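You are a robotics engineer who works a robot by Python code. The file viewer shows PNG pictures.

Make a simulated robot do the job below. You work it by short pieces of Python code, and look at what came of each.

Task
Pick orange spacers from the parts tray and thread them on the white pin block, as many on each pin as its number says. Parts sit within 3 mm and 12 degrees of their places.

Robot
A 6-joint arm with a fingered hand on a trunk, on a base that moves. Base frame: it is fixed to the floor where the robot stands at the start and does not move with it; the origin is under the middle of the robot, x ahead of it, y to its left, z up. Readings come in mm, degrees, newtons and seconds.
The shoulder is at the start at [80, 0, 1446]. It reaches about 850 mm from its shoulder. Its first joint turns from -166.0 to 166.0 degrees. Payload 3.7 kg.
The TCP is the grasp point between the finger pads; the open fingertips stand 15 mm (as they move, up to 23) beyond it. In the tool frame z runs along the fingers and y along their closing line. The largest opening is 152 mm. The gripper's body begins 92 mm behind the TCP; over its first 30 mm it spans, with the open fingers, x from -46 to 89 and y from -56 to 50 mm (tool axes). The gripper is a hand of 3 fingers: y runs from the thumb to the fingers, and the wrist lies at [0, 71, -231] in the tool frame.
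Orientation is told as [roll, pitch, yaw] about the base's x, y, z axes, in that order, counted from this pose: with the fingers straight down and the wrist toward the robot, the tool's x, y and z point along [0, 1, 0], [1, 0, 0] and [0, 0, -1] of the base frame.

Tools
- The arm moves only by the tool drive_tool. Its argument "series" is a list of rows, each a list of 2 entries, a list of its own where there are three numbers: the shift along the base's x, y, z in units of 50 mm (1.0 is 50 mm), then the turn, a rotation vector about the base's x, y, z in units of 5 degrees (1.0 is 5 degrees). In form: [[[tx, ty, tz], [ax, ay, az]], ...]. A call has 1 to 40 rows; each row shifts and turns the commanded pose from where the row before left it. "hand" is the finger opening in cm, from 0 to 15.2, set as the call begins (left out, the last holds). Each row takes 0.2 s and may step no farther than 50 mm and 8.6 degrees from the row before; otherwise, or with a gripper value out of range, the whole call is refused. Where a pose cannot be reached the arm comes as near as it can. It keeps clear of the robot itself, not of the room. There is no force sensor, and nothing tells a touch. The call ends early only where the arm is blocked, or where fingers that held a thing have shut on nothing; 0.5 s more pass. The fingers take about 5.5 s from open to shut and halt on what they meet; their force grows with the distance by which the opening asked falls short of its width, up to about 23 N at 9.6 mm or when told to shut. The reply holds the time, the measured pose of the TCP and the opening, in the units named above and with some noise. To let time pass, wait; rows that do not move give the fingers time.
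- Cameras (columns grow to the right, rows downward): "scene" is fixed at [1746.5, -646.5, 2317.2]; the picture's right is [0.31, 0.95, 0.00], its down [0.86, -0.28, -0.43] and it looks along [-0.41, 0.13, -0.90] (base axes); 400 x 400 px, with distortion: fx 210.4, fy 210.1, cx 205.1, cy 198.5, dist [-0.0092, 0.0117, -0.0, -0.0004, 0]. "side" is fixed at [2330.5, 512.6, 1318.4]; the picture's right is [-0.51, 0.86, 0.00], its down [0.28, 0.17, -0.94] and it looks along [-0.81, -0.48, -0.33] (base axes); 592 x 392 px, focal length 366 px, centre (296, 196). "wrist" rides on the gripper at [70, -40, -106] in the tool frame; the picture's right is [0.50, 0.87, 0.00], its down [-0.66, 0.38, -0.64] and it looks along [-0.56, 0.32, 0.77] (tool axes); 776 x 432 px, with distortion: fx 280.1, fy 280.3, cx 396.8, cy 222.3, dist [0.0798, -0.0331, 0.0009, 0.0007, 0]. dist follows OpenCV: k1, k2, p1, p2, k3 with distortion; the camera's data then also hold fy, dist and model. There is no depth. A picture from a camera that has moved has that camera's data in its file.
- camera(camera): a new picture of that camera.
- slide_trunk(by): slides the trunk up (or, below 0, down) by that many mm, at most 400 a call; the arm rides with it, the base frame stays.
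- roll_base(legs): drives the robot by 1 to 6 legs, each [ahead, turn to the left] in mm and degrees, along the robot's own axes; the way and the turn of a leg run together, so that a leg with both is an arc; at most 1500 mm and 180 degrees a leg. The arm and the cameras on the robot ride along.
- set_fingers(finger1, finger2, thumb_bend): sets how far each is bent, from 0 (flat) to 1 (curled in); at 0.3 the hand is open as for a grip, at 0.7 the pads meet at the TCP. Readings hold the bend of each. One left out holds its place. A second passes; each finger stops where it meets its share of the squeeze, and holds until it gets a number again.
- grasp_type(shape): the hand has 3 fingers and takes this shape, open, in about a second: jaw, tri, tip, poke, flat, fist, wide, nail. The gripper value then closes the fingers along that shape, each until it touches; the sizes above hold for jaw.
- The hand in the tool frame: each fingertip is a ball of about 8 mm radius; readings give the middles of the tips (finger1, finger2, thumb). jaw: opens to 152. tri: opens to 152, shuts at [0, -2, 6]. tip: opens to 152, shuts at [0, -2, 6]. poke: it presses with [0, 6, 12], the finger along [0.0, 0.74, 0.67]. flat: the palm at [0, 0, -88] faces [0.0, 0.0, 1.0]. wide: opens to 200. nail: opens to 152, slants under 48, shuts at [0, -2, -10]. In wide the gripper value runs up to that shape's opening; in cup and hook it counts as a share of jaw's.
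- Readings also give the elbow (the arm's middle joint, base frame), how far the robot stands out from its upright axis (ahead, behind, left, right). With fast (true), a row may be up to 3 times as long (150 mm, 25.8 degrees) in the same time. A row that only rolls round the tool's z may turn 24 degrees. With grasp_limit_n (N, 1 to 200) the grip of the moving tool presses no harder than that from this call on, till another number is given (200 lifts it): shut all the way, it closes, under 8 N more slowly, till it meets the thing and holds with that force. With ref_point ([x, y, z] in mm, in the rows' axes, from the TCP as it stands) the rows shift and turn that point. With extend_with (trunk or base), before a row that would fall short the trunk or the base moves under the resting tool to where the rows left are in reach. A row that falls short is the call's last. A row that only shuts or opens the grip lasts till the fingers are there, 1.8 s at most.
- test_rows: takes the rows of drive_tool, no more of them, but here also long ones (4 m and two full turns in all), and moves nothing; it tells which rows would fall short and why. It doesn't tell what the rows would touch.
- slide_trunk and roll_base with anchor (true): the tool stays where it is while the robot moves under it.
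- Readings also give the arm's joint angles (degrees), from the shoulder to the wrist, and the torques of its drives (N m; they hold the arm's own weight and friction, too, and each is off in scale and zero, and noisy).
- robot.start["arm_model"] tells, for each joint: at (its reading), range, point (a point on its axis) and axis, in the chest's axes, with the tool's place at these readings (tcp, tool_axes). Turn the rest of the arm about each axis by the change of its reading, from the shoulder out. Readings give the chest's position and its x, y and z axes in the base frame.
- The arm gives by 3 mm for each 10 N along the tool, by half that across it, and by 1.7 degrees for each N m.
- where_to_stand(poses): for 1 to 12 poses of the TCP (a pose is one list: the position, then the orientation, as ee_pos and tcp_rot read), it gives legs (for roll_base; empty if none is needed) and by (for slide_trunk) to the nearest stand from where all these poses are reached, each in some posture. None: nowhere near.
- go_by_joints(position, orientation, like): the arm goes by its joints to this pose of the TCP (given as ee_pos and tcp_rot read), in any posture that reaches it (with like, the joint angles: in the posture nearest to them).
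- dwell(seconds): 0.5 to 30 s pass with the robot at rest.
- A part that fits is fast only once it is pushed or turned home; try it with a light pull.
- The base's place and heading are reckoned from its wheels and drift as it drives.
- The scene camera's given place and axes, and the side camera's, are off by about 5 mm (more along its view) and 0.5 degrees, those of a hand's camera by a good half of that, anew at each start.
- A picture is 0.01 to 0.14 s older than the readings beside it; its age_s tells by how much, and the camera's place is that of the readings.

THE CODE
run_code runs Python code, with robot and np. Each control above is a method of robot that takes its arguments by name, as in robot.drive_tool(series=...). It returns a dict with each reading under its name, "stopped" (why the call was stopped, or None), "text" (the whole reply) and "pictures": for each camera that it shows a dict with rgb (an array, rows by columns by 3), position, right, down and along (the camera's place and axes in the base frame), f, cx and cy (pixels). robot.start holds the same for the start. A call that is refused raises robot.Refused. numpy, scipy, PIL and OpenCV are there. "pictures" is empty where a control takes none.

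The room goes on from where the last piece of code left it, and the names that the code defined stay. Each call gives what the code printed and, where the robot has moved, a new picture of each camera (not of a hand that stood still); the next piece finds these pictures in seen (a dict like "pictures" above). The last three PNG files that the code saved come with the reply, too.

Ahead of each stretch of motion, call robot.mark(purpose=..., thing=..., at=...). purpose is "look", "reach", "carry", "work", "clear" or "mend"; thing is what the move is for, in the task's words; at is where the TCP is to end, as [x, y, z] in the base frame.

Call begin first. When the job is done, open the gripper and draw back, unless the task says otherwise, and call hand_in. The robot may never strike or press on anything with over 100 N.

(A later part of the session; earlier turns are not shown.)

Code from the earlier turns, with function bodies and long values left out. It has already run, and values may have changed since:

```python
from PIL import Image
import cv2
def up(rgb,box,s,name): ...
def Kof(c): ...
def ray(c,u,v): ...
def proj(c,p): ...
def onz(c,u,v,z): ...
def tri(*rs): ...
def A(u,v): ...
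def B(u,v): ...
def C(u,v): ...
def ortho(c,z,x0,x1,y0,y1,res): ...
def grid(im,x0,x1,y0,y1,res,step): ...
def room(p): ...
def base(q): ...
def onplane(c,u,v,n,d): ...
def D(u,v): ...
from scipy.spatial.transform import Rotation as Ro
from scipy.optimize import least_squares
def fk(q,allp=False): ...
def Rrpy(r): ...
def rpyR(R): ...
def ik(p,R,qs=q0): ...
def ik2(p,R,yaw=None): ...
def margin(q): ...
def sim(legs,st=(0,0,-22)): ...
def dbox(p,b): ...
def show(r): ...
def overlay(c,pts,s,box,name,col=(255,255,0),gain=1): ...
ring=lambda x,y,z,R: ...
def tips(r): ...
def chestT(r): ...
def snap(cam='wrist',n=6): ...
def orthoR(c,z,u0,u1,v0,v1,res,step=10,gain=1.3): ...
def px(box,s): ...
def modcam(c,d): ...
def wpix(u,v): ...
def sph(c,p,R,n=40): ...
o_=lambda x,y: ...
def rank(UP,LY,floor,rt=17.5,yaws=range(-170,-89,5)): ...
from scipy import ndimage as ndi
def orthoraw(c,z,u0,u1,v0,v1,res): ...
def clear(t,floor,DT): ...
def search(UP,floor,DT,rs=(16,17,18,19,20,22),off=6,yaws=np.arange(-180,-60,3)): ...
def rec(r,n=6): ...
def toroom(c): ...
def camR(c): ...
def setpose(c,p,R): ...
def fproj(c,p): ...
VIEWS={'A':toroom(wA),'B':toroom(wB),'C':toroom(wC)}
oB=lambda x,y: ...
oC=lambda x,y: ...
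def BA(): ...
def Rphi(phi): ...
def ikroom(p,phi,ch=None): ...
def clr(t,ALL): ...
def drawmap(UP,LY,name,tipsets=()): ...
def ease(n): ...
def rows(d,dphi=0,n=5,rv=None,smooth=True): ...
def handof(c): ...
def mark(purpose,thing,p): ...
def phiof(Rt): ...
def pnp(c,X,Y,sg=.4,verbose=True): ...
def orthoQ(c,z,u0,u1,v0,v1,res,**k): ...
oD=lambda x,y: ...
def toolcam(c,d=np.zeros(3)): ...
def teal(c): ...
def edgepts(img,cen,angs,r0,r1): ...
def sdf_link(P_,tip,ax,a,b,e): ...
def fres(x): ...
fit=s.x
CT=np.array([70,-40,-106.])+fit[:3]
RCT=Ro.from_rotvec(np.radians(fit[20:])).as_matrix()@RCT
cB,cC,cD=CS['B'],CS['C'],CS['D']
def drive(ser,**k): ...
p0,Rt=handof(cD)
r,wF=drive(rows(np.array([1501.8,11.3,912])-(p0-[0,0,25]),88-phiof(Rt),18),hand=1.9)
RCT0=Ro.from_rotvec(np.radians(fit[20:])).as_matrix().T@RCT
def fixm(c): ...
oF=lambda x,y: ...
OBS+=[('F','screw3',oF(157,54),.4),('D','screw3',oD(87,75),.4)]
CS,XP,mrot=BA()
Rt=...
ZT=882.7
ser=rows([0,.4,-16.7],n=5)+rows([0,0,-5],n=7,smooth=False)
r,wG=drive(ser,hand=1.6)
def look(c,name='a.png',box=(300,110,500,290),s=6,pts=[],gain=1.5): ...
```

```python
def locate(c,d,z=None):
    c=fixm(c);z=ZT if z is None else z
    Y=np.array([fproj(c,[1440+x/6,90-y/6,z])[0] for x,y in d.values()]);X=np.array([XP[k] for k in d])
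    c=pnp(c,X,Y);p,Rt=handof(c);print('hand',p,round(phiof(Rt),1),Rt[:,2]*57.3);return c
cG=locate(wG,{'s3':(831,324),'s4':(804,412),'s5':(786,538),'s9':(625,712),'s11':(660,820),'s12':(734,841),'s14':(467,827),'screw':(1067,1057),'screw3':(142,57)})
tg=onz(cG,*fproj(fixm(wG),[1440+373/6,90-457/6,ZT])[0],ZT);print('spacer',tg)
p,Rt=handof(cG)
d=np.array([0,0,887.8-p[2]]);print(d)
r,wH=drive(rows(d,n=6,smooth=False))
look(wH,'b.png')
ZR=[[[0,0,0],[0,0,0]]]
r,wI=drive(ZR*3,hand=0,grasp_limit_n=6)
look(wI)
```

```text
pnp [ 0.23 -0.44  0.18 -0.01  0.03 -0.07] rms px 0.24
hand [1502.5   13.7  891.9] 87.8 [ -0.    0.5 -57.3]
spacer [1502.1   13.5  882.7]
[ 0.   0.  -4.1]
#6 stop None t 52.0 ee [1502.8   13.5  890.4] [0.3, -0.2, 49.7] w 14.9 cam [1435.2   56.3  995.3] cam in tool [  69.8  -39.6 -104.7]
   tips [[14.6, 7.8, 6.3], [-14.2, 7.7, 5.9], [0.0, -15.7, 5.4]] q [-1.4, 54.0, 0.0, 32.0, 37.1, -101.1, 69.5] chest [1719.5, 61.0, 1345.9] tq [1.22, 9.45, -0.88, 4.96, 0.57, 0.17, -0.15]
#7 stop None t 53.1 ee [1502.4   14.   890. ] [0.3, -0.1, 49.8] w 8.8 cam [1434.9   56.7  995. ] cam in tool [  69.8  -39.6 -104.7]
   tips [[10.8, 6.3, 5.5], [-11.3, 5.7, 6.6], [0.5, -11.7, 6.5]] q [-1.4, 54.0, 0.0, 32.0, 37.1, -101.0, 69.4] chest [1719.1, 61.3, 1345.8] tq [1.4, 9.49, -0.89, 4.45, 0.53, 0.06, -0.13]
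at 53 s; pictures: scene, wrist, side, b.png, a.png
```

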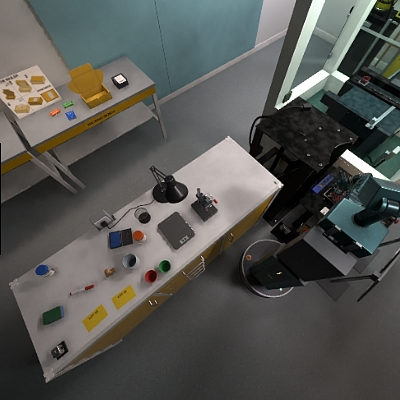

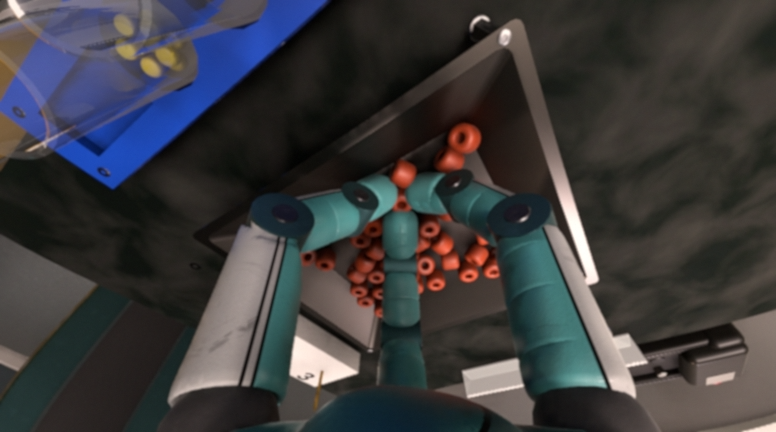

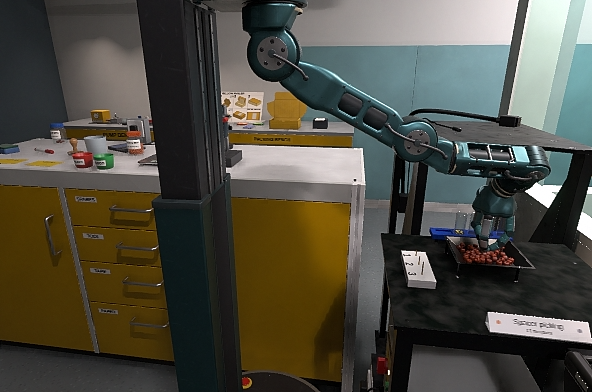

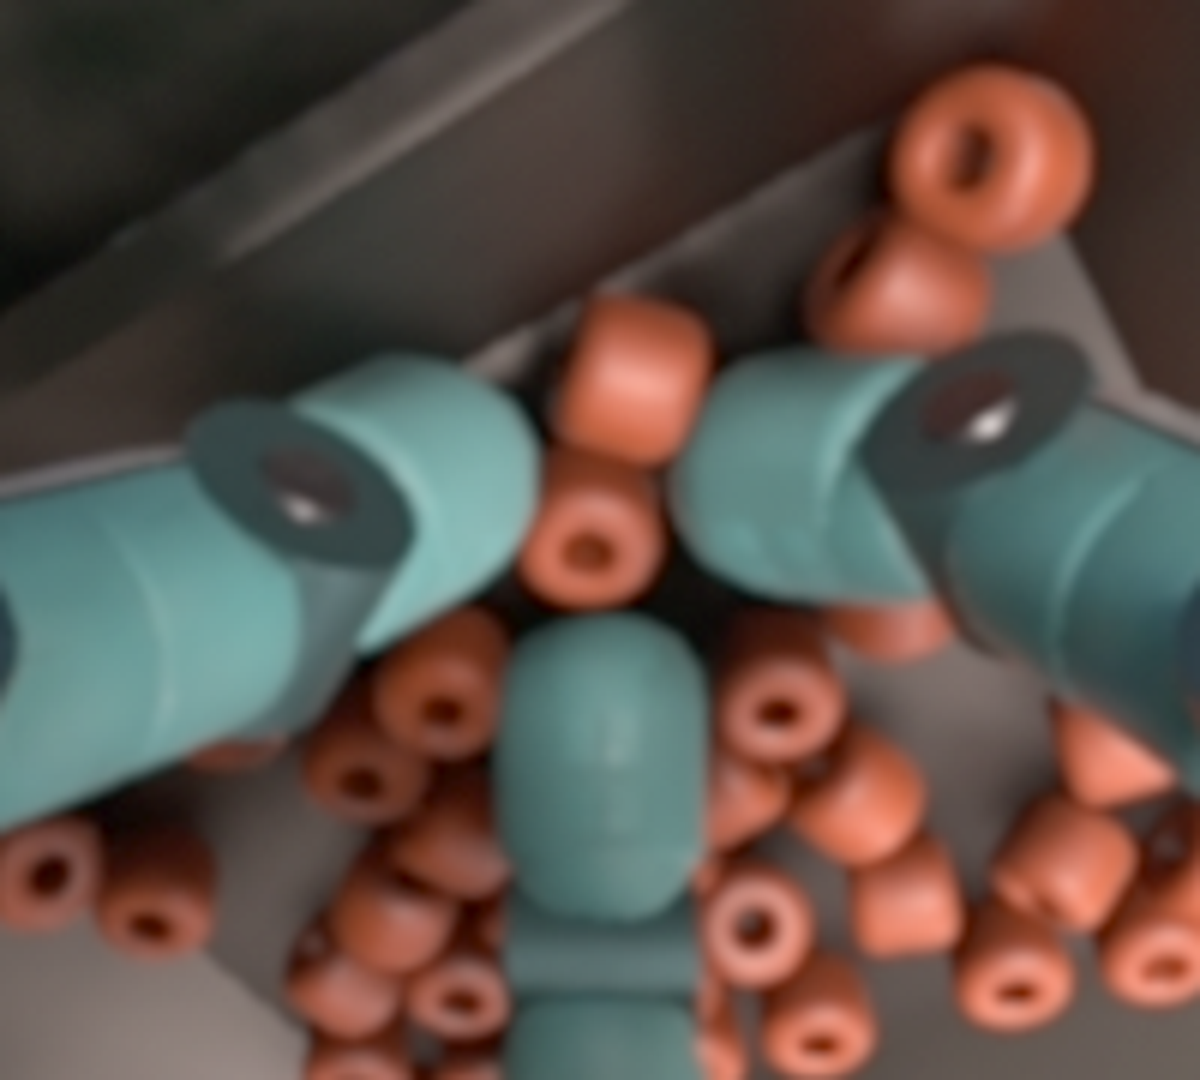

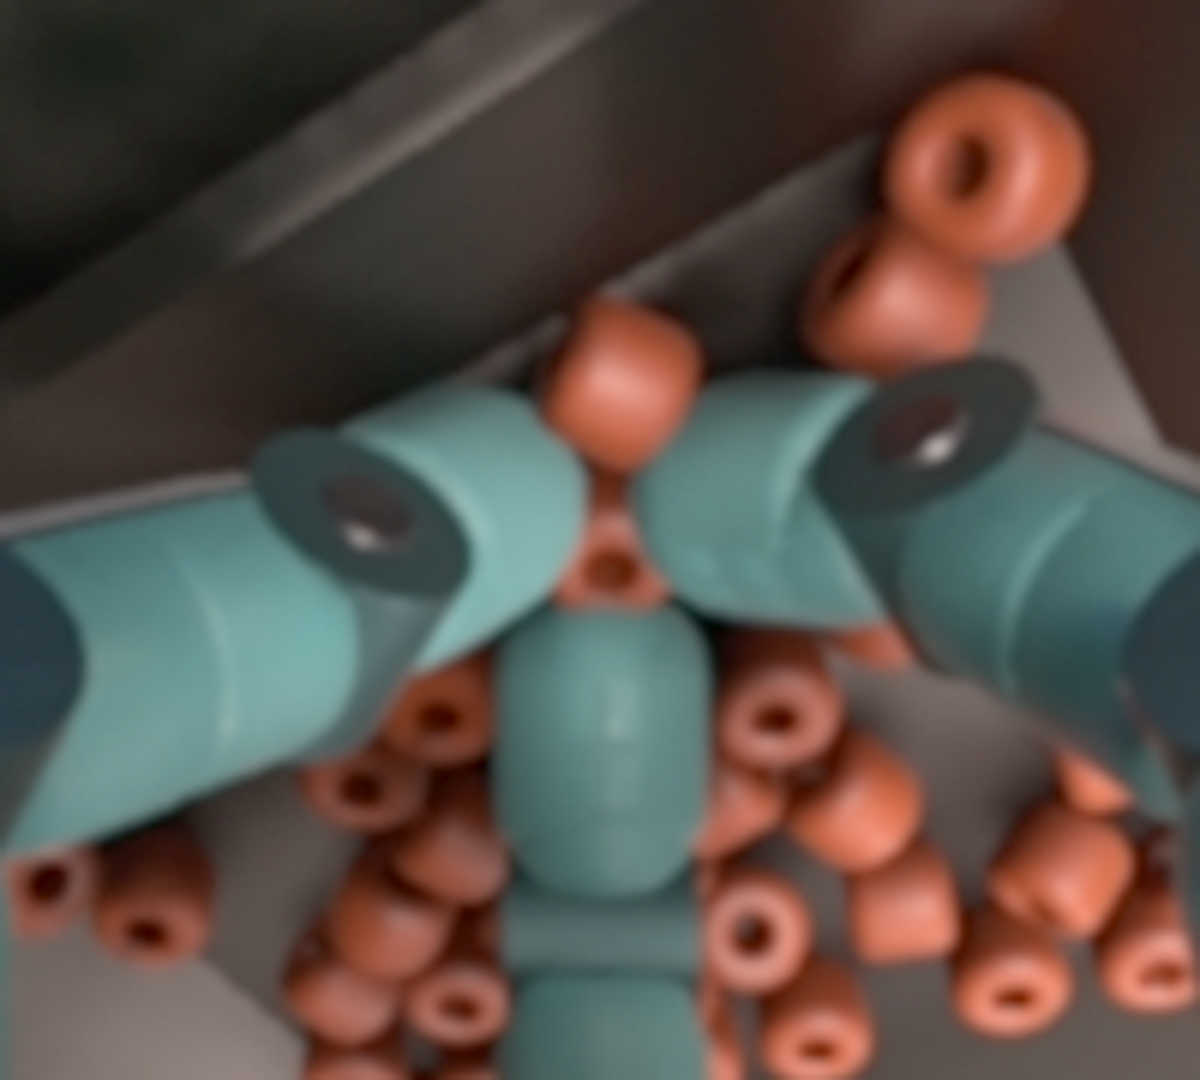

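```python
l_=px((300,110),6)
def locpx(c,d):
    c=pnp(fixm(c),np.array([XP[k] for k in d]),np.array(list(d.values())));p,Rt=handof(c);print('hand',p,round(phiof(Rt),1),Rt[:,2]*57.3);return c
cI=locpx(wI,{'s14':l_(147,933),'s5':l_(817,1049),'s4':l_(1013,996),'s3':l_(1162,972),'s9':l_(458,1007),'screw3':(504.3,37.2)})
hp=l_(609,571);o,dr=ray(toolcam(wI),*hp)
p,Rt=handof(cI);print('hole in tool',Rt.T@(onz(cI,*hp,ZT)-p))
mark('carry','orange spacer to pin 1',[1555,-168,886])
r,wJ=drive(rows([0,0,36],n=6))
look(wJ,box=(350,150,450,250),s=10)
```

```text
pnp [-0.87  0.01  0.7   0.01 -0.07  0.05] rms px 0.19
hand [1502.6   14.6  889.5] 87.9 [ -0.1   0.6 -57.3]
hole in tool [-0.8  1.4  6.8]
#8 stop None t 54.6 ee [1501.9   12.9  924.4] [0.1, -0.1, 49.7] w 8.8 cam [1432.6   57.9 1029.6] cam in tool [  72.2  -40.3 -105.1]
   tips [[10.8, 6.3, 5.5], [-11.3, 5.7, 6.6], [0.5, -11.7, 6.5]] q [-1.5, 52.0, 0.0, 43.8, 38.7, -108.8, 75.8] chest [1719.4, 61.3, 1346.3] tq [1.31, 10.94, -0.82, 5.48, 0.73, 0.03, -0.14]
at 55 s; pictures: scene, wrist, side, a.png
```

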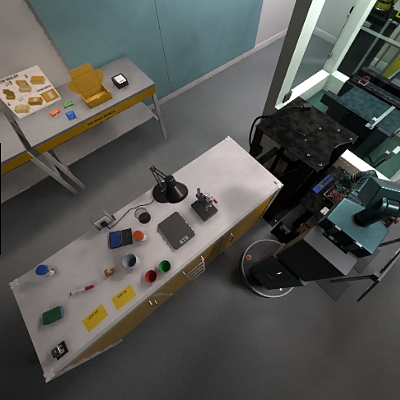

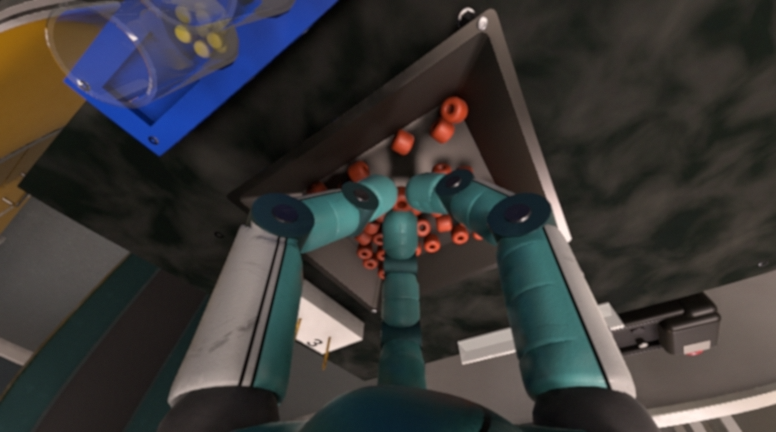

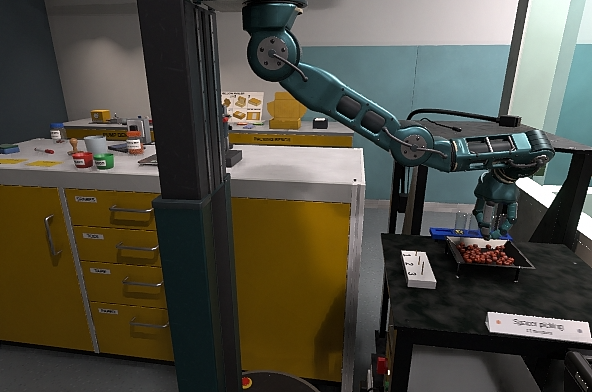

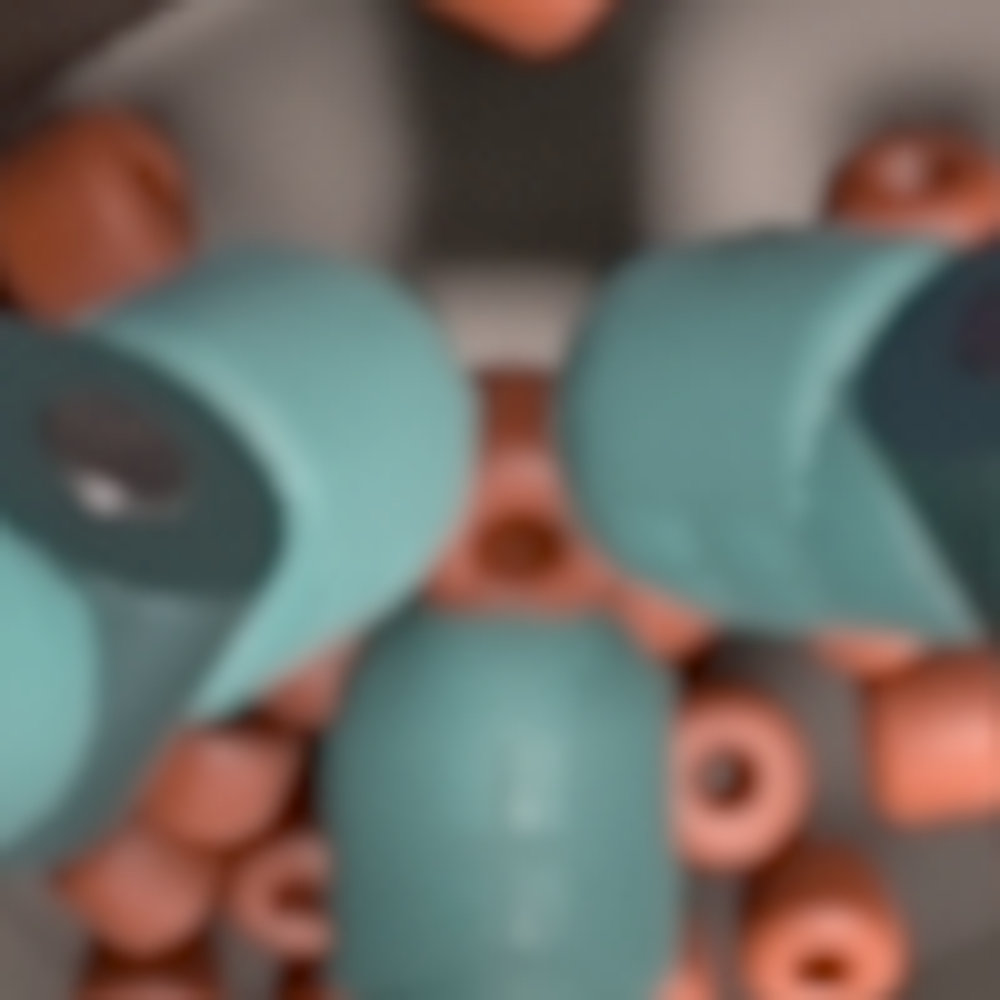

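```python
cur=np.array([1502.5,13.7,923.8])
r,wK=drive(rows(np.array([1555,-168.2,913])-cur,25-87.8,14))
cK=fixm(wK);print(handof(cK)[0])
look(cK,box=(350,130,450,230),s=10,pts=[XP['p1'],XP['t1']],gain=1.2)
look(cK,'b.png',box=(320,90,700,240),s=3.5,pts=list(XP.values()),gain=1.2)
sN=snap('side',8);overlay(sN,[],16,(385,215,445,285),'c.png',gain=1.5)
```

```text
#9 stop None t 57.8 ee [1554.3 -168.9  913.5] [-0.1, -0.1, -13.1] w 8.8 cam [1561.4  -87.8 1018.3] cam in tool [  70.3  -40.7 -105. ]
   tips [[10.8, 6.3, 5.5], [-11.3, 5.7, 6.6], [0.5, -11.7, 6.5]] q [3.5, 5.9, 0.0, 122.1, 32.3, -100.6, 139.1] chest [1719.4, 61.3, 1346.3] tq [1.55, 3.39, -0.79, 5.4, 0.58, 0.61, -0.13]
[1554.6 -168.6  912.6]
at 58 s; pictures: scene, wrist, side, a.png, b.png, c.png
```

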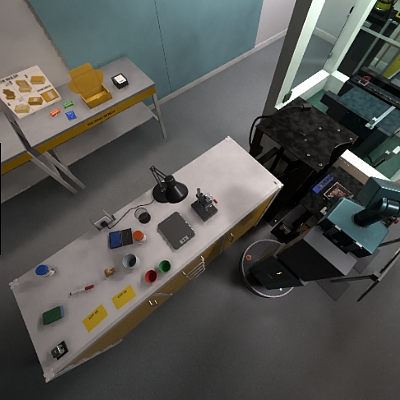

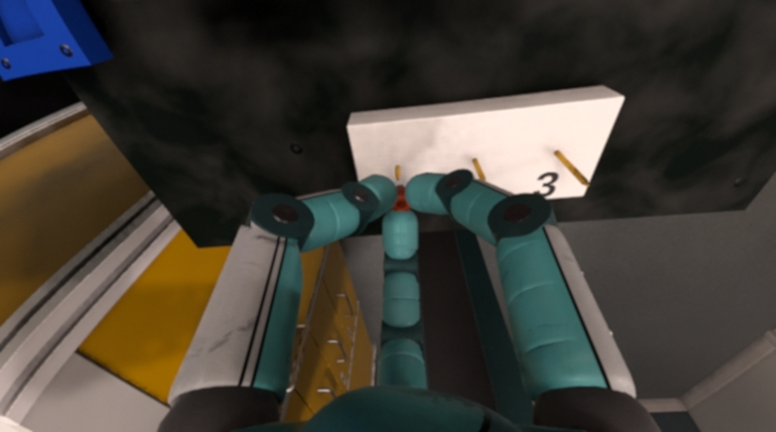

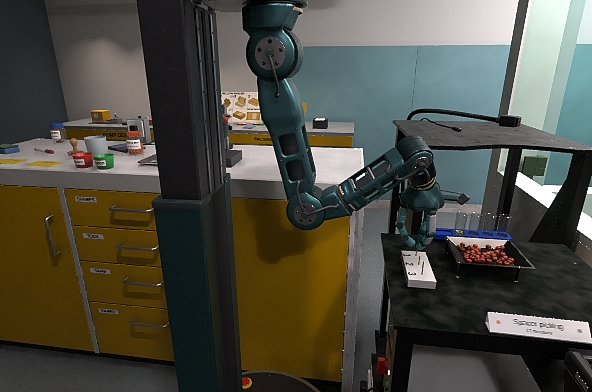

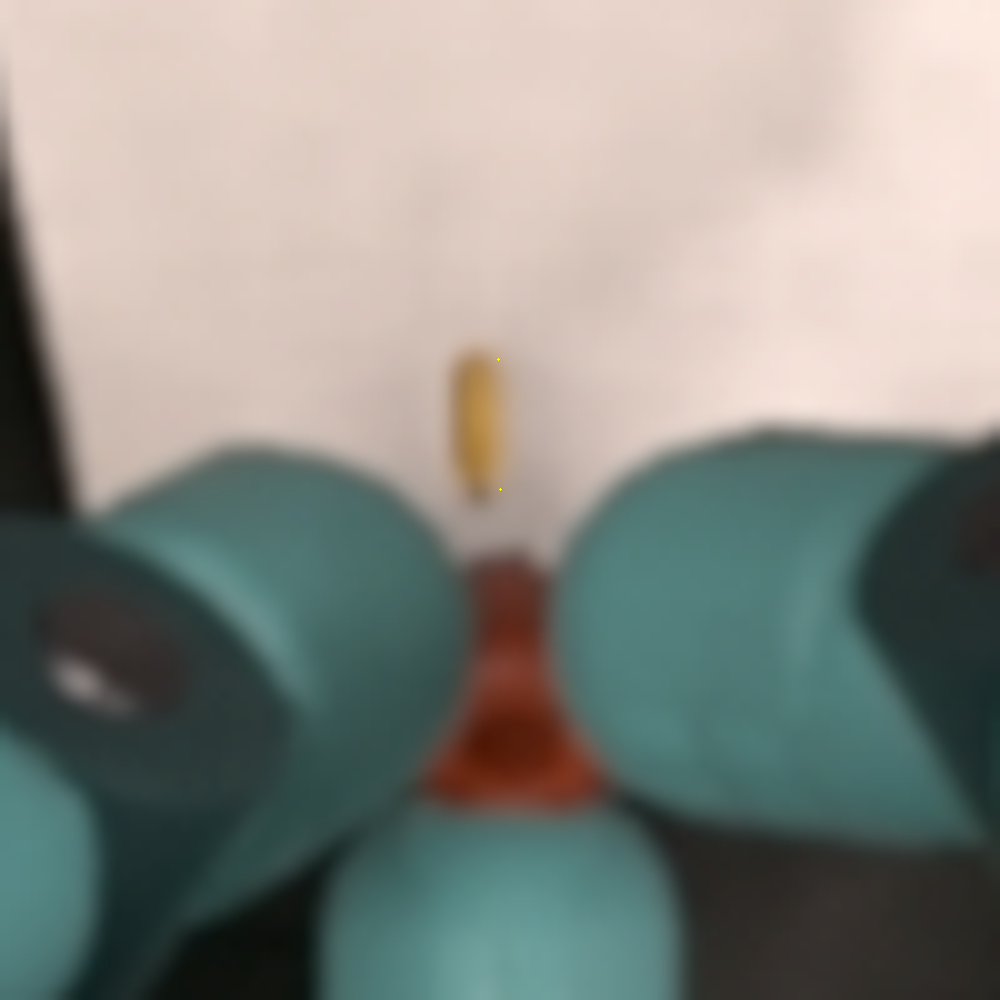

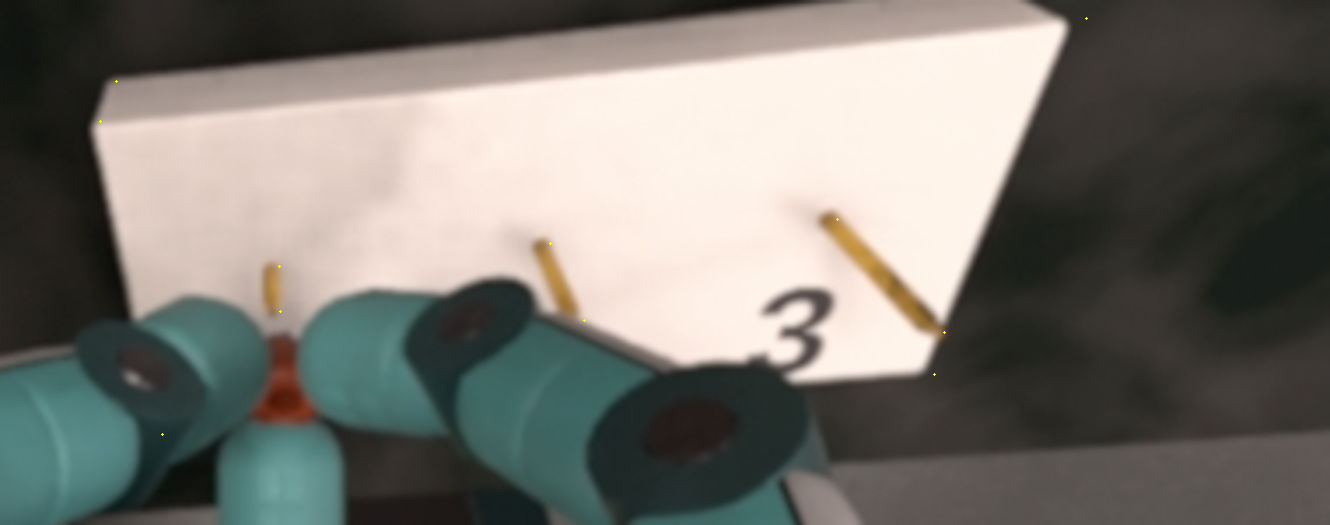

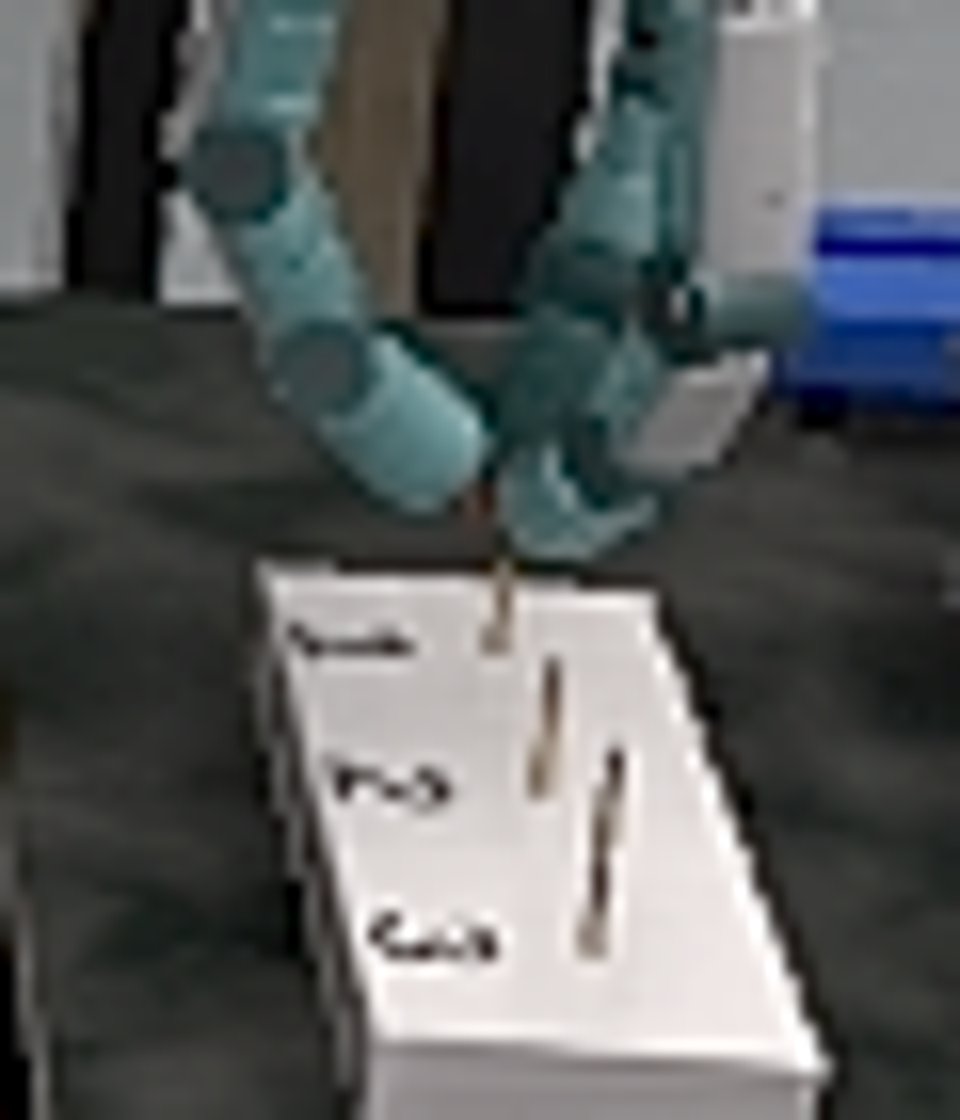

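```python
# block parameters: cu,cv,ztop,yaw,L,W,H,pitch,pin dv,pin du
BP=np.array([1600,-171.5,869.2,0,141,60.5,20,45.3,3.3,0])
PH=[14,24,34]
def bpt(bp,l):
    l=np.atleast_2d(l);a=np.radians(bp[3]);c,s=np.cos(a),np.sin(a)
    return np.stack([bp[0]+c*l[:,0]-s*l[:,1],bp[1]+s*l[:,0]+c*l[:,1],bp[2]+l[:,2]],1)
def segs(bp):
    L,W,H=bp[4]/2,bp[5]/2,bp[6]
    S=[[(-L,W,0),(L,W,0)],[(-L,W,-H),(L,W,-H)],[(-L,-W,0),(L,-W,0)],[(-L,-W,0),(-L,W,0)],[(L,-W,0),(L,W,0)],[(-L,W,0),(-L,W,-H)],[(L,W,0),(L,W,-H)]]
    S+=[[((i-1)*bp[7]+bp[9],bp[8],1),((i-1)*bp[7]+bp[9],bp[8],PH[i]-3)] for i in range(3)]
    return np.array([bpt(bp,np.array(s,float)) for s in S])
def pinxy(i): return bpt(BP,[(i-1)*BP[7]+BP[9],BP[8],PH[i]])[0]
def measure(c,bp,W=5,skip=()):
    S=segs(bp);out=[];img=c['rgbf'];rr=np.arange(-W-3,W+3.01,.1)
    for k,(a,b) in enumerate(S):
        if k in skip: continue
        e=fproj(c,[a,b]);n=int(np.linalg.norm(e[1]-e[0])/(4 if k<7 else 2))
        for t in np.linspace(.12,.88,max(min(n,40),2)) if k>4 else np.linspace(.05,.95,max(min(n,40),2)):
            P_=a+(b-a)*t;u=fproj(c,[P_,P_+(b-a)*.01]);d=u[1]-u[0];d/=np.linalg.norm(d);nr=np.array([-d[1],d[0]]);u=u[0]
            if not(10<u[0]<765 and 10<u[1]<420): continue
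            xy=u+rr[:,None]*nr;pr=np.stack([ndi.map_coordinates(img[...,j],[xy[:,1],xy[:,0]],order=1) for j in range(3)],1)
            if ((pr[:,1]+pr[:,2])/2-pr[:,0]).max()>5: continue
            yl=(pr[:,0]-pr[:,2])
            if k<7:
                if yl.max()>50: continue
                g=np.abs(ndi.gaussian_filter1d(pr.mean(1),6,order=1));j=30+np.argmax(g[30:-30])
                if g[j]<.5 or j in(30,len(g)-31): continue
                w_=np.clip(g[j-15:j+16]-g[j]*.5,0,None);off=(rr[j-15:j+16]@w_)/w_.sum()
            else:
                bg=np.median(pr[:,2])
                if yl.max()<55 or bg<120 or min(pr[0,2],pr[-1,2])<.75*bg or (pr[:,0]-pr[:,1]).max()>62: continue
                w_=np.clip(bg-pr[:,2]-(bg-pr[:,2].min())*.4,0,None);off=(rr@w_)/w_.sum()
            out.append((k,t,*(u+off*nr),*nr))
    return np.array(out)
def eres(c,bp,M):
    S=segs(bp);k=M[:,0].astype(int);P_=S[k,0]+(S[k,1]-S[k,0])*M[:,1:2]
    return ((fproj(c,P_)-M[:,2:4])*M[:,4:6]).sum(1)
k_=px((320,90),3.5)
for k,p in {'c1':(91,127),'b1':(108,81),'c4':(1069,24),'c3':(927,372),'p1':(271,268),'p2':(541,246),'p3':(829,219),'t1':(273,313),'t3':(940,334)}.items(): OBS.append(('K',k,k_(*p),.4))
VIEWS['K']=cK
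CS,XP,mrot=BA()
for k in ['p1','p2','p3','t1','t2','t3','s1','s5','s7']: print(k,XP[k])
vs=['A','B','C','D','K'];MS={v:measure(CS[v],BP) for v in vs}
pert=lambda c,d:setpose(c,c['position']+d[:3],Ro.from_rotvec(np.radians(d[3:])).as_matrix()@camR(c))
def f(x):
    res=[(x[10:].reshape(-1,6)/np.array([.5,.5,.5,.1,.1,.1])).ravel()]
    for i,v in enumerate(vs):
        c=pert(CS[v],x[10+6*i:16+6*i]);res.append(eres(c,x[:10],MS[v])/.5)
        for o in OBS:
            if o[0]==v and o[1] in('p1','p2','p3'): res.append((fproj(c,bpt(x[:10],[(int(o[1][1])-2)*x[7]+x[9],x[8],0]))[0]-o[2])/.5)
    return np.concatenate(res)
s=least_squares(f,np.r_[BP,np.zeros(30)],loss='soft_l1',x_scale='jac');BP=s.x[:10].copy()
with np.printoptions(precision=2):
    print(BP);print(s.x[10:].reshape(-1,6))
    for i,v in enumerate(vs):
        e=eres(pert(CS[v],s.x[10+6*i:16+6*i]),BP,MS[v]);print(v,len(e),np.array([np.median(e[MS[v][:,0]==k]) if (MS[v][:,0]==k).any() else np.nan for k in range(10)]))
cK2=pert(CS['K'],s.x[-6:]);p,Rt=handof(cK2);print(p,Rt[:,2]*57.3,pinxy(0))
```

```text
mount [0.05 0.02 0.25] 
 [[-1.05  0.79  0.08 -0.01  0.09 -0.13]
 [-0.41 -0.53 -0.55 -0.08  0.06  0.06]
 [ 0.79  0.69  0.16  0.08 -0.1  -0.01]
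 [ 0.39  0.4   0.49  0.01  0.01  0.11]
 [-0.35 -1.47  0.02  0.03  0.03 -0.02]
 [ 0.61  0.01 -0.2  -0.01 -0.08 -0.06]] rms 0.6510068441787962
p1 [1554.6 -167.9  869.8]
p2 [1599.9 -168.2  869.7]
p3 [1645.2 -168.6  869.5]
t1 [1554.6 -168.7  882.9]
t2 [1599.9 -168.5  893.3]
t3 [1645.1 -168.7  903.2]
s1 [1502.    13.7  883.7]
s5 [1570.8   -0.7  882.6]
s7 [1511.5   -4.1  883.1]
[1599.83 -171.79  868.72   -0.04  141.48   61.09   19.32   45.39    3.
    0.02]
[[ 0.08 -0.72 -0.55  0.08  0.03  0.1 ]
 [ 0.09 -0.26 -0.16  0.04 -0.02 -0.03]
 [ 0.06  0.08  0.    0.03  0.   -0.01]
 [-0.04  0.54  0.57  0.06 -0.02 -0.03]
 [-0.21  0.22  0.15 -0.02 -0.04  0.01]]
A 130 [ 2.24 -0.45  0.01 -0.01 -0.07 -1.27   nan  0.09 -0.13 -0.38]
B 117 [ 0.07  0.   -0.1   0.15 -0.15 -0.21  0.56  0.29 -0.57 -1.59]
C 132 [ 0.06 -0.04 -0.    0.04 -0.15 -0.03  0.31  0.01  0.15 -0.1 ]
D 113 [ 0.09 -0.03  0.03   nan -0.1    nan  0.53   nan  0.17 -0.07]
K 157 [-0.08  0.07  0.57  0.08 -0.03 -0.57  0.72 -0.29 -0.14  0.16]
[1555.3 -168.4  912.5] [  0.4   0.  -57.3] [1554.5 -168.8  882.7]
at 58 s; pictures: none, as the robot has not moved
```

```python
def locblock(c,skip=(),verbose=True):
    c0=fixm(c);c0=setpose(c0,c0['position'],camR(c0)@Ro.from_rotvec(np.radians(mrot)).as_matrix());d=np.zeros(6)
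    for W in (7,4,2.5):
        M=measure(pert(c0,d),BP,W,skip)
        s=least_squares(lambda d:np.r_[eres(pert(c0,d),BP,M)/.6,d/np.array([1.5,1.5,1,.1,.1,.12])],d,loss='cauchy' if W<7 else 'soft_l1');d=s.x
    c=pert(c0,d);p,Rt=handof(c)
    if verbose:
      with np.printoptions(precision=2):
        e=eres(c,BP,M);print('fit',d,len(M),np.array([np.median(e[M[:,0]==k]) if (M[:,0]==k).any() else np.nan for k in range(10)]));print('hand',p,round(phiof(Rt),1),Rt[:2,2]*57.3)
    return c
def holepx(c,g=(401,204),R=4.5):
    f=c['rgbf'];I=f[...,0];u,v=g
    for it in range(4):
        xs=np.arange(-R,R+.01,.25);X,Y=np.meshgrid(xs,xs);m=(X/R)**2+(Y/(R*.82))**2<=1
        a=ndi.map_coordinates(I,[v+Y,u+X],order=1);th_=(a[m].min()+np.percentile(a[m],90))/2
        w_=np.clip((th_-a)/6+.5,0,1)*m;u+=(w_*X).sum()/w_.sum();v+=(w_*Y).sum()/w_.sum()
    return np.array([u,v])
def offs(c,pin,zs,g=(401,204)):
    hp=holepx(c,g);ht=onz(toolcam(c),*hp,zs);p,Rt=handof(c);bot=p+Rt@(ht+[0,0,10]);d=pinxy(pin)-bot
    with np.printoptions(precision=2): print('hole px',hp,'tool',ht,'pin tip - spacer bottom',d)
    return d
cK=locblock(wK);d=offs(cK,0,6.6)
r,wL=drive(rows(d+[0,0,2.5],n=5))
cL=locblock(wL);d=offs(cL,0,6.6)
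look(cL,box=(350,140,450,240),s=10,pts=[pinxy(0),pinxy(0)-[0,0,14]],gain=1.2)
```

```text
fit [ 0.56  0.27  0.   -0.05 -0.07 -0.05] 151 [-0.08  0.08  0.58  0.09 -0.03 -0.54  0.7    nan -0.08  0.23]
hand [1555.32 -168.34  912.57] 24.9 [0.32 0.01]
hole px [399.09 203.43] tool [-0.52  0.14  6.6 ] pin tip - spacer bottom [ -0.77   0.08 -13.26]
#10 stop None t 59.1 ee [1552.7 -169.1  901.7] [-0.1, -0.1, -13.0] w 8.8 cam [1560.9  -87.1 1008.1] cam in tool [  71.7  -40.1 -106.6]
   tips [[10.8, 6.3, 5.5], [-11.3, 5.7, 6.6], [0.5, -11.7, 6.5]] q [3.3, 5.1, 0.0, 120.6, 32.0, -98.6, 138.0] chest [1719.4, 61.3, 1346.3] tq [0.98, 3.74, -0.93, 5.71, 0.55, 0.62, -0.13]
fit [-0.58 -0.11 -0.41 -0.04  0.04 -0.02] 144 [-0.01  0.02  0.47  0.17 -0.09 -0.42  0.68   nan -0.15  0.24]
hand [1553.9  -168.16  902.06] 25.0 [ 0.35 -0.08]
hole px [399.56 203.39] tool [-0.38  0.34  6.6 ] pin tip - spacer bottom [ 0.4  -0.07 -2.75]
at 59 s; pictures: scene, wrist, side, a.png
```

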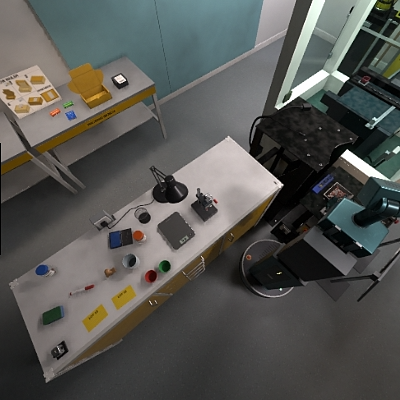

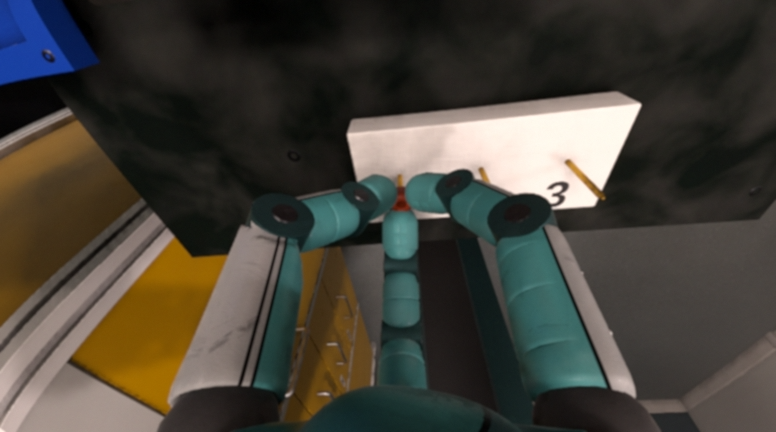

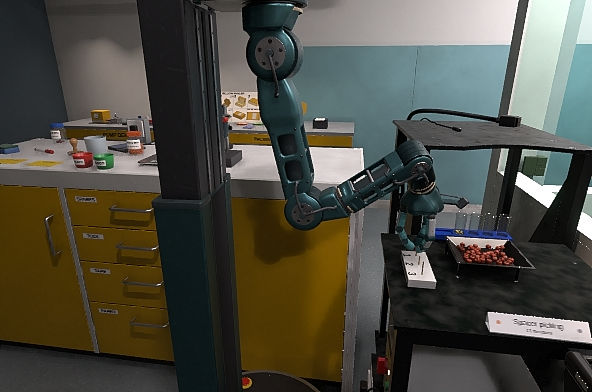

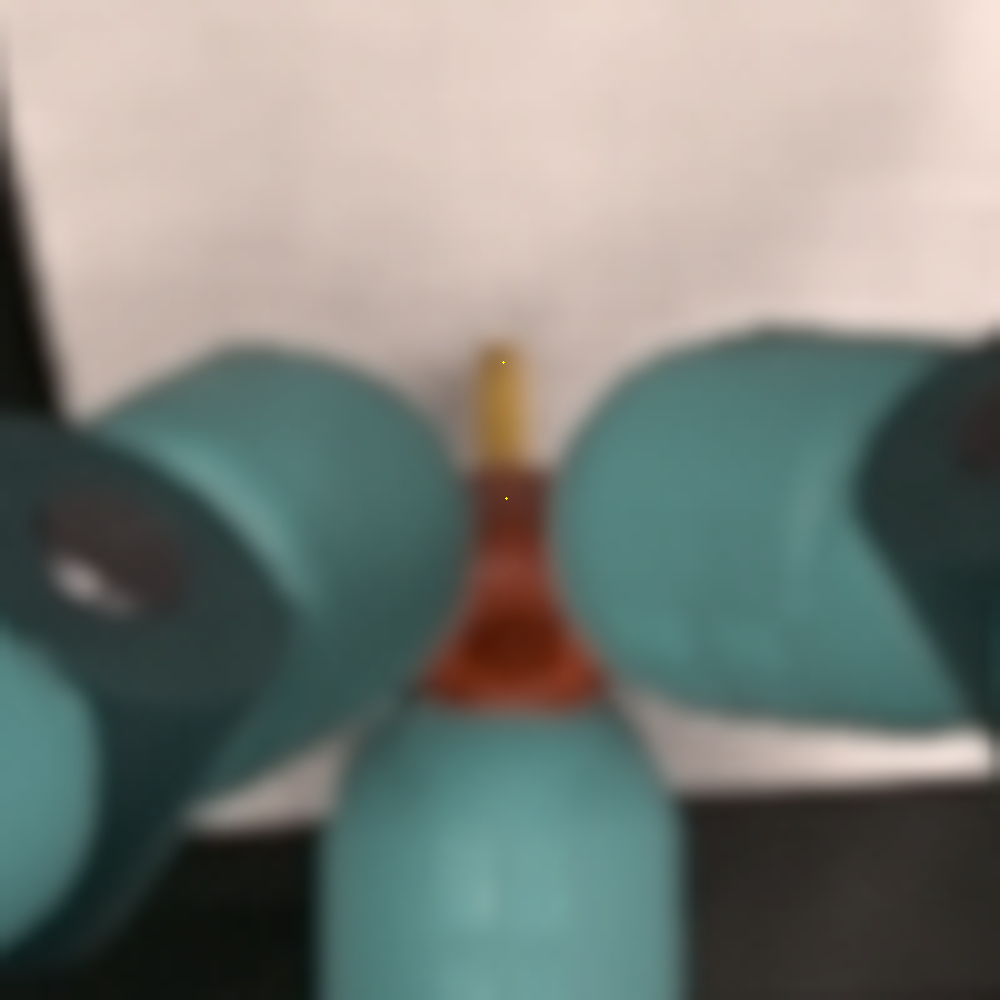

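```python
def holepx(c,g=(401,204),R=5.5):
    f=c['rgbf'];u,v=g
    for it in range(5):
        xs=np.arange(-R,R+.01,.25);X,Y=np.meshgrid(xs,xs);m=(X/R)**2+(Y/(R*.82))**2<=1
        a=ndi.map_coordinates(f[...,0]+2*f[...,1],[v+Y,u+X],order=1);th_=np.percentile(a[m],45)
        w_=np.clip((th_-a)/6+.5,0,1)*m;u+=(w_*X).sum()/w_.sum();v+=(w_*Y).sum()/w_.sum()
    return np.array([u,v])
print([holepx(c) for c in (wI,wJ,wK,wL)])
d=offs(cL,0,6.6)
mark('work','thread the orange spacer on pin 1',[1554.5,-168.5,886.5])
r,wM=drive(rows([d[0],d[1],-2],n=2,smooth=False)+rows([0,0,-6],n=5,smooth=False))
cM=locblock(wM);d=offs(cM,0,6.6)
look(cM,box=(350,140,450,240),s=10,pts=[pinxy(0),pinxy(0)-[0,0,14]],gain=1.2)
```

```text
[array([401.9, 204.6]), array([402. , 204.2]), array([400.1, 203.7]), array([400.3, 203.7])]
hole px [400.27 203.66] tool [-0.35  0.73  6.6 ] pin tip - spacer bottom [ 0.06  0.13 -2.75]
#11 stop None t 61.0 ee [1553.4 -168.9  895.3] [-0.1, -0.1, -13.0] w 9.4 cam [1561.4  -86.8 1000. ] cam in tool [  71.6  -40.4 -104.9]
   tips [[10.5, 6.5, 4.5], [-10.2, 4.5, 4.9], [0.4, -10.9, 4.9]] q [3.4, 4.6, 0.0, 119.4, 31.9, -97.1, 136.9] chest [1719.7, 61.1, 1346.4] tq [1.05, 2.87, -0.86, 5.29, 0.65, 0.33, -0.04]
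fit [ 0.14  0.25  0.09 -0.05  0.05 -0.05] 139 [ 0.01  0.01  0.4   0.29 -0.11 -0.39  0.73   nan   nan   nan]
hand [1554.86 -167.6   894.52] 25.0 [ 0.26 -0.11]
hole px [399.31 204.  ] tool [-0.77  0.42  6.6 ] pin tip - spacer bottom [-0.38 -0.25  4.79]
at 61 s; pictures: scene, wrist, side, a.png
```

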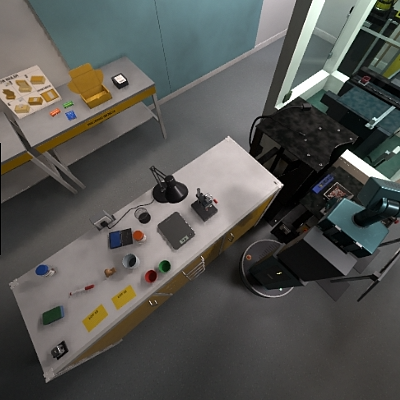

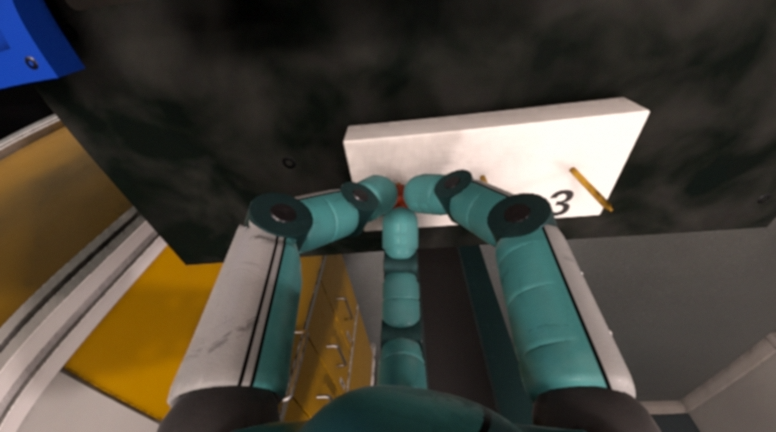

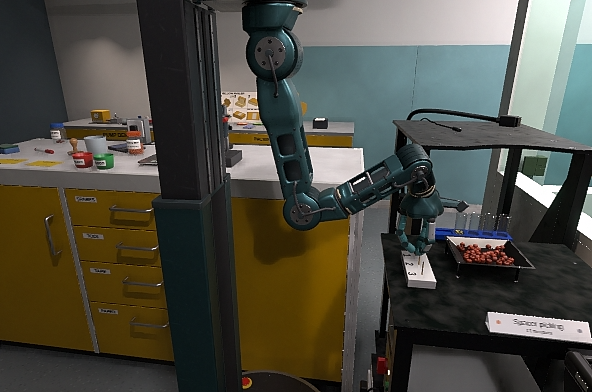

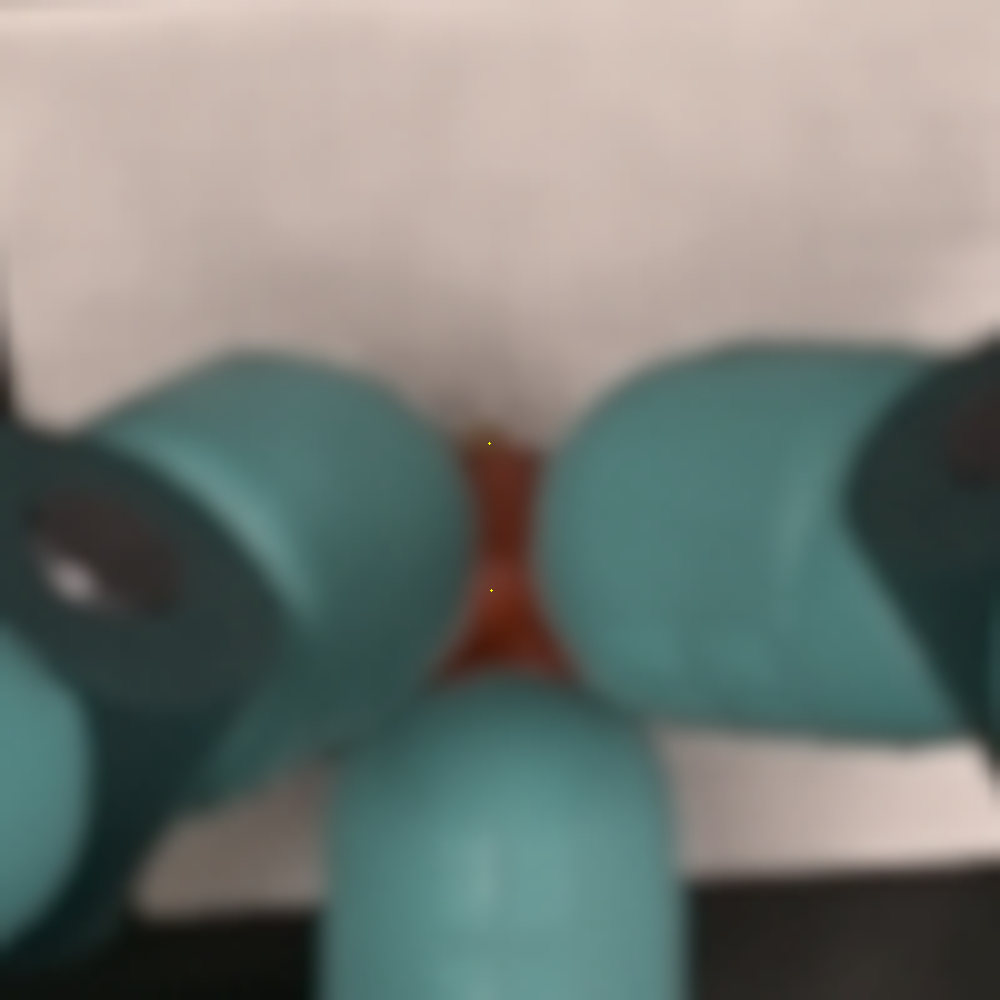

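```python
wM2=toroom(snap('wrist',30));sM=snap('side',30)
def zoom(c,box,s,g=1.6,sharp=0):
    f=c['rgbf'][box[1]:box[3],box[0]:box[2]].astype(np.float32)
    if sharp: f=f+sharp*(f-ndi.gaussian_filter(f,(1.2,1.2,0)))
    f=cv2.resize(f,None,fx=s,fy=s,interpolation=cv2.INTER_CUBIC)
    return np.clip(255*(np.clip(f,0,255)/255)**(1/g),0,255).astype(np.uint8)
Image.fromarray(np.hstack([zoom(c,(382,168,420,220),13,1.3,1.5) for c in (wK,wL,wM2)])).save('a.png')
Image.fromarray(np.hstack([zoom(c,(400,232,432,266),20,2.2) for c in (sN,sM)])).save('b.png')
np.set_printoptions(linewidth=200)
print(np.round(wM2['rgbf'][180:210,394:407,0]).astype(int))
```

```text
[[109 111 113 118 124 127 126 126 129 134 137 138 140]
 [101 105 108 111 116 119 120 121 124 127 130 130 128]
 [ 90  97 100 101 102 105 111 116 120 122 123 121 114]
 [ 76  82  87  89  88  91  99 107 112 114 115 110 100]
 [ 67  71  75  79  81  83  88  94  97  99 100  95  85]
 [ 62  64  65  70  75  78  80  81  80  79  82  80  74]
 [ 59  60  61  66  73  78  79  76  71  70  72  72  68]
 [ 56  58  61  65  72  78  79  76  71  69  71  69  66]
 [ 54  56  60  64  70  76  78  75  70  70  70  67  65]
 [ 52  53  57  62  67  72  75  73  70  70  70  66  64]
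 [ 49  50  54  60  65  70  73  72  70  71  70  66  63]
 [ 48  48  51  58  64  69  73  72  70  71  70  65  63]
 [ 46  46  50  57  63  68  72  71  69  71  69  64  62]
 [ 45  45  49  56  62  67  70  70  69  70  67  63  62]
 [ 44  44  49  57  64  68  71  70  70  70  67  62  61]
 [ 42  43  49  59  68  74  76  74  73  72  66  62  61]
 [ 41  44  51  64  76  83  84  80  77  74  67  61  60]
 [ 41  44  54  70  84  91  91  86  81  77  69  62  59]
 [ 40  45  58  76  89  95  94  89  83  79  71  62  59]
 [ 41  48  63  80  91  95  93  88  82  78  72  63  59]
 [ 42  52  68  81  89  91  89  84  79  76  72  65  60]
 [ 45  56  70  79  83  84  83  80  76  73  71  67  61]
 [ 49  60  70  74  75  76  76  75  73  70  69  67  63]
 [ 53  63  67  66  67  68  71  73  74  70  68  68  66]
 [ 57  62  62  59  59  63  67  72  74  72  69  69  69]
 [ 58  58  56  54  55  58  63  68  72  73  70  69  70]
 [ 54  54  53  53  54  56  59  63  66  69  68  65  64]
 [ 49  52  54  53  52  52  52  53  56  58  59  58  56]
 [ 46  50  50  49  47  45  44  44  45  47  48  49  48]
 [ 44  46  45  44  43  43  42  41  42  42  43  43  43]]
at 61 s; pictures: a.png, b.png
```

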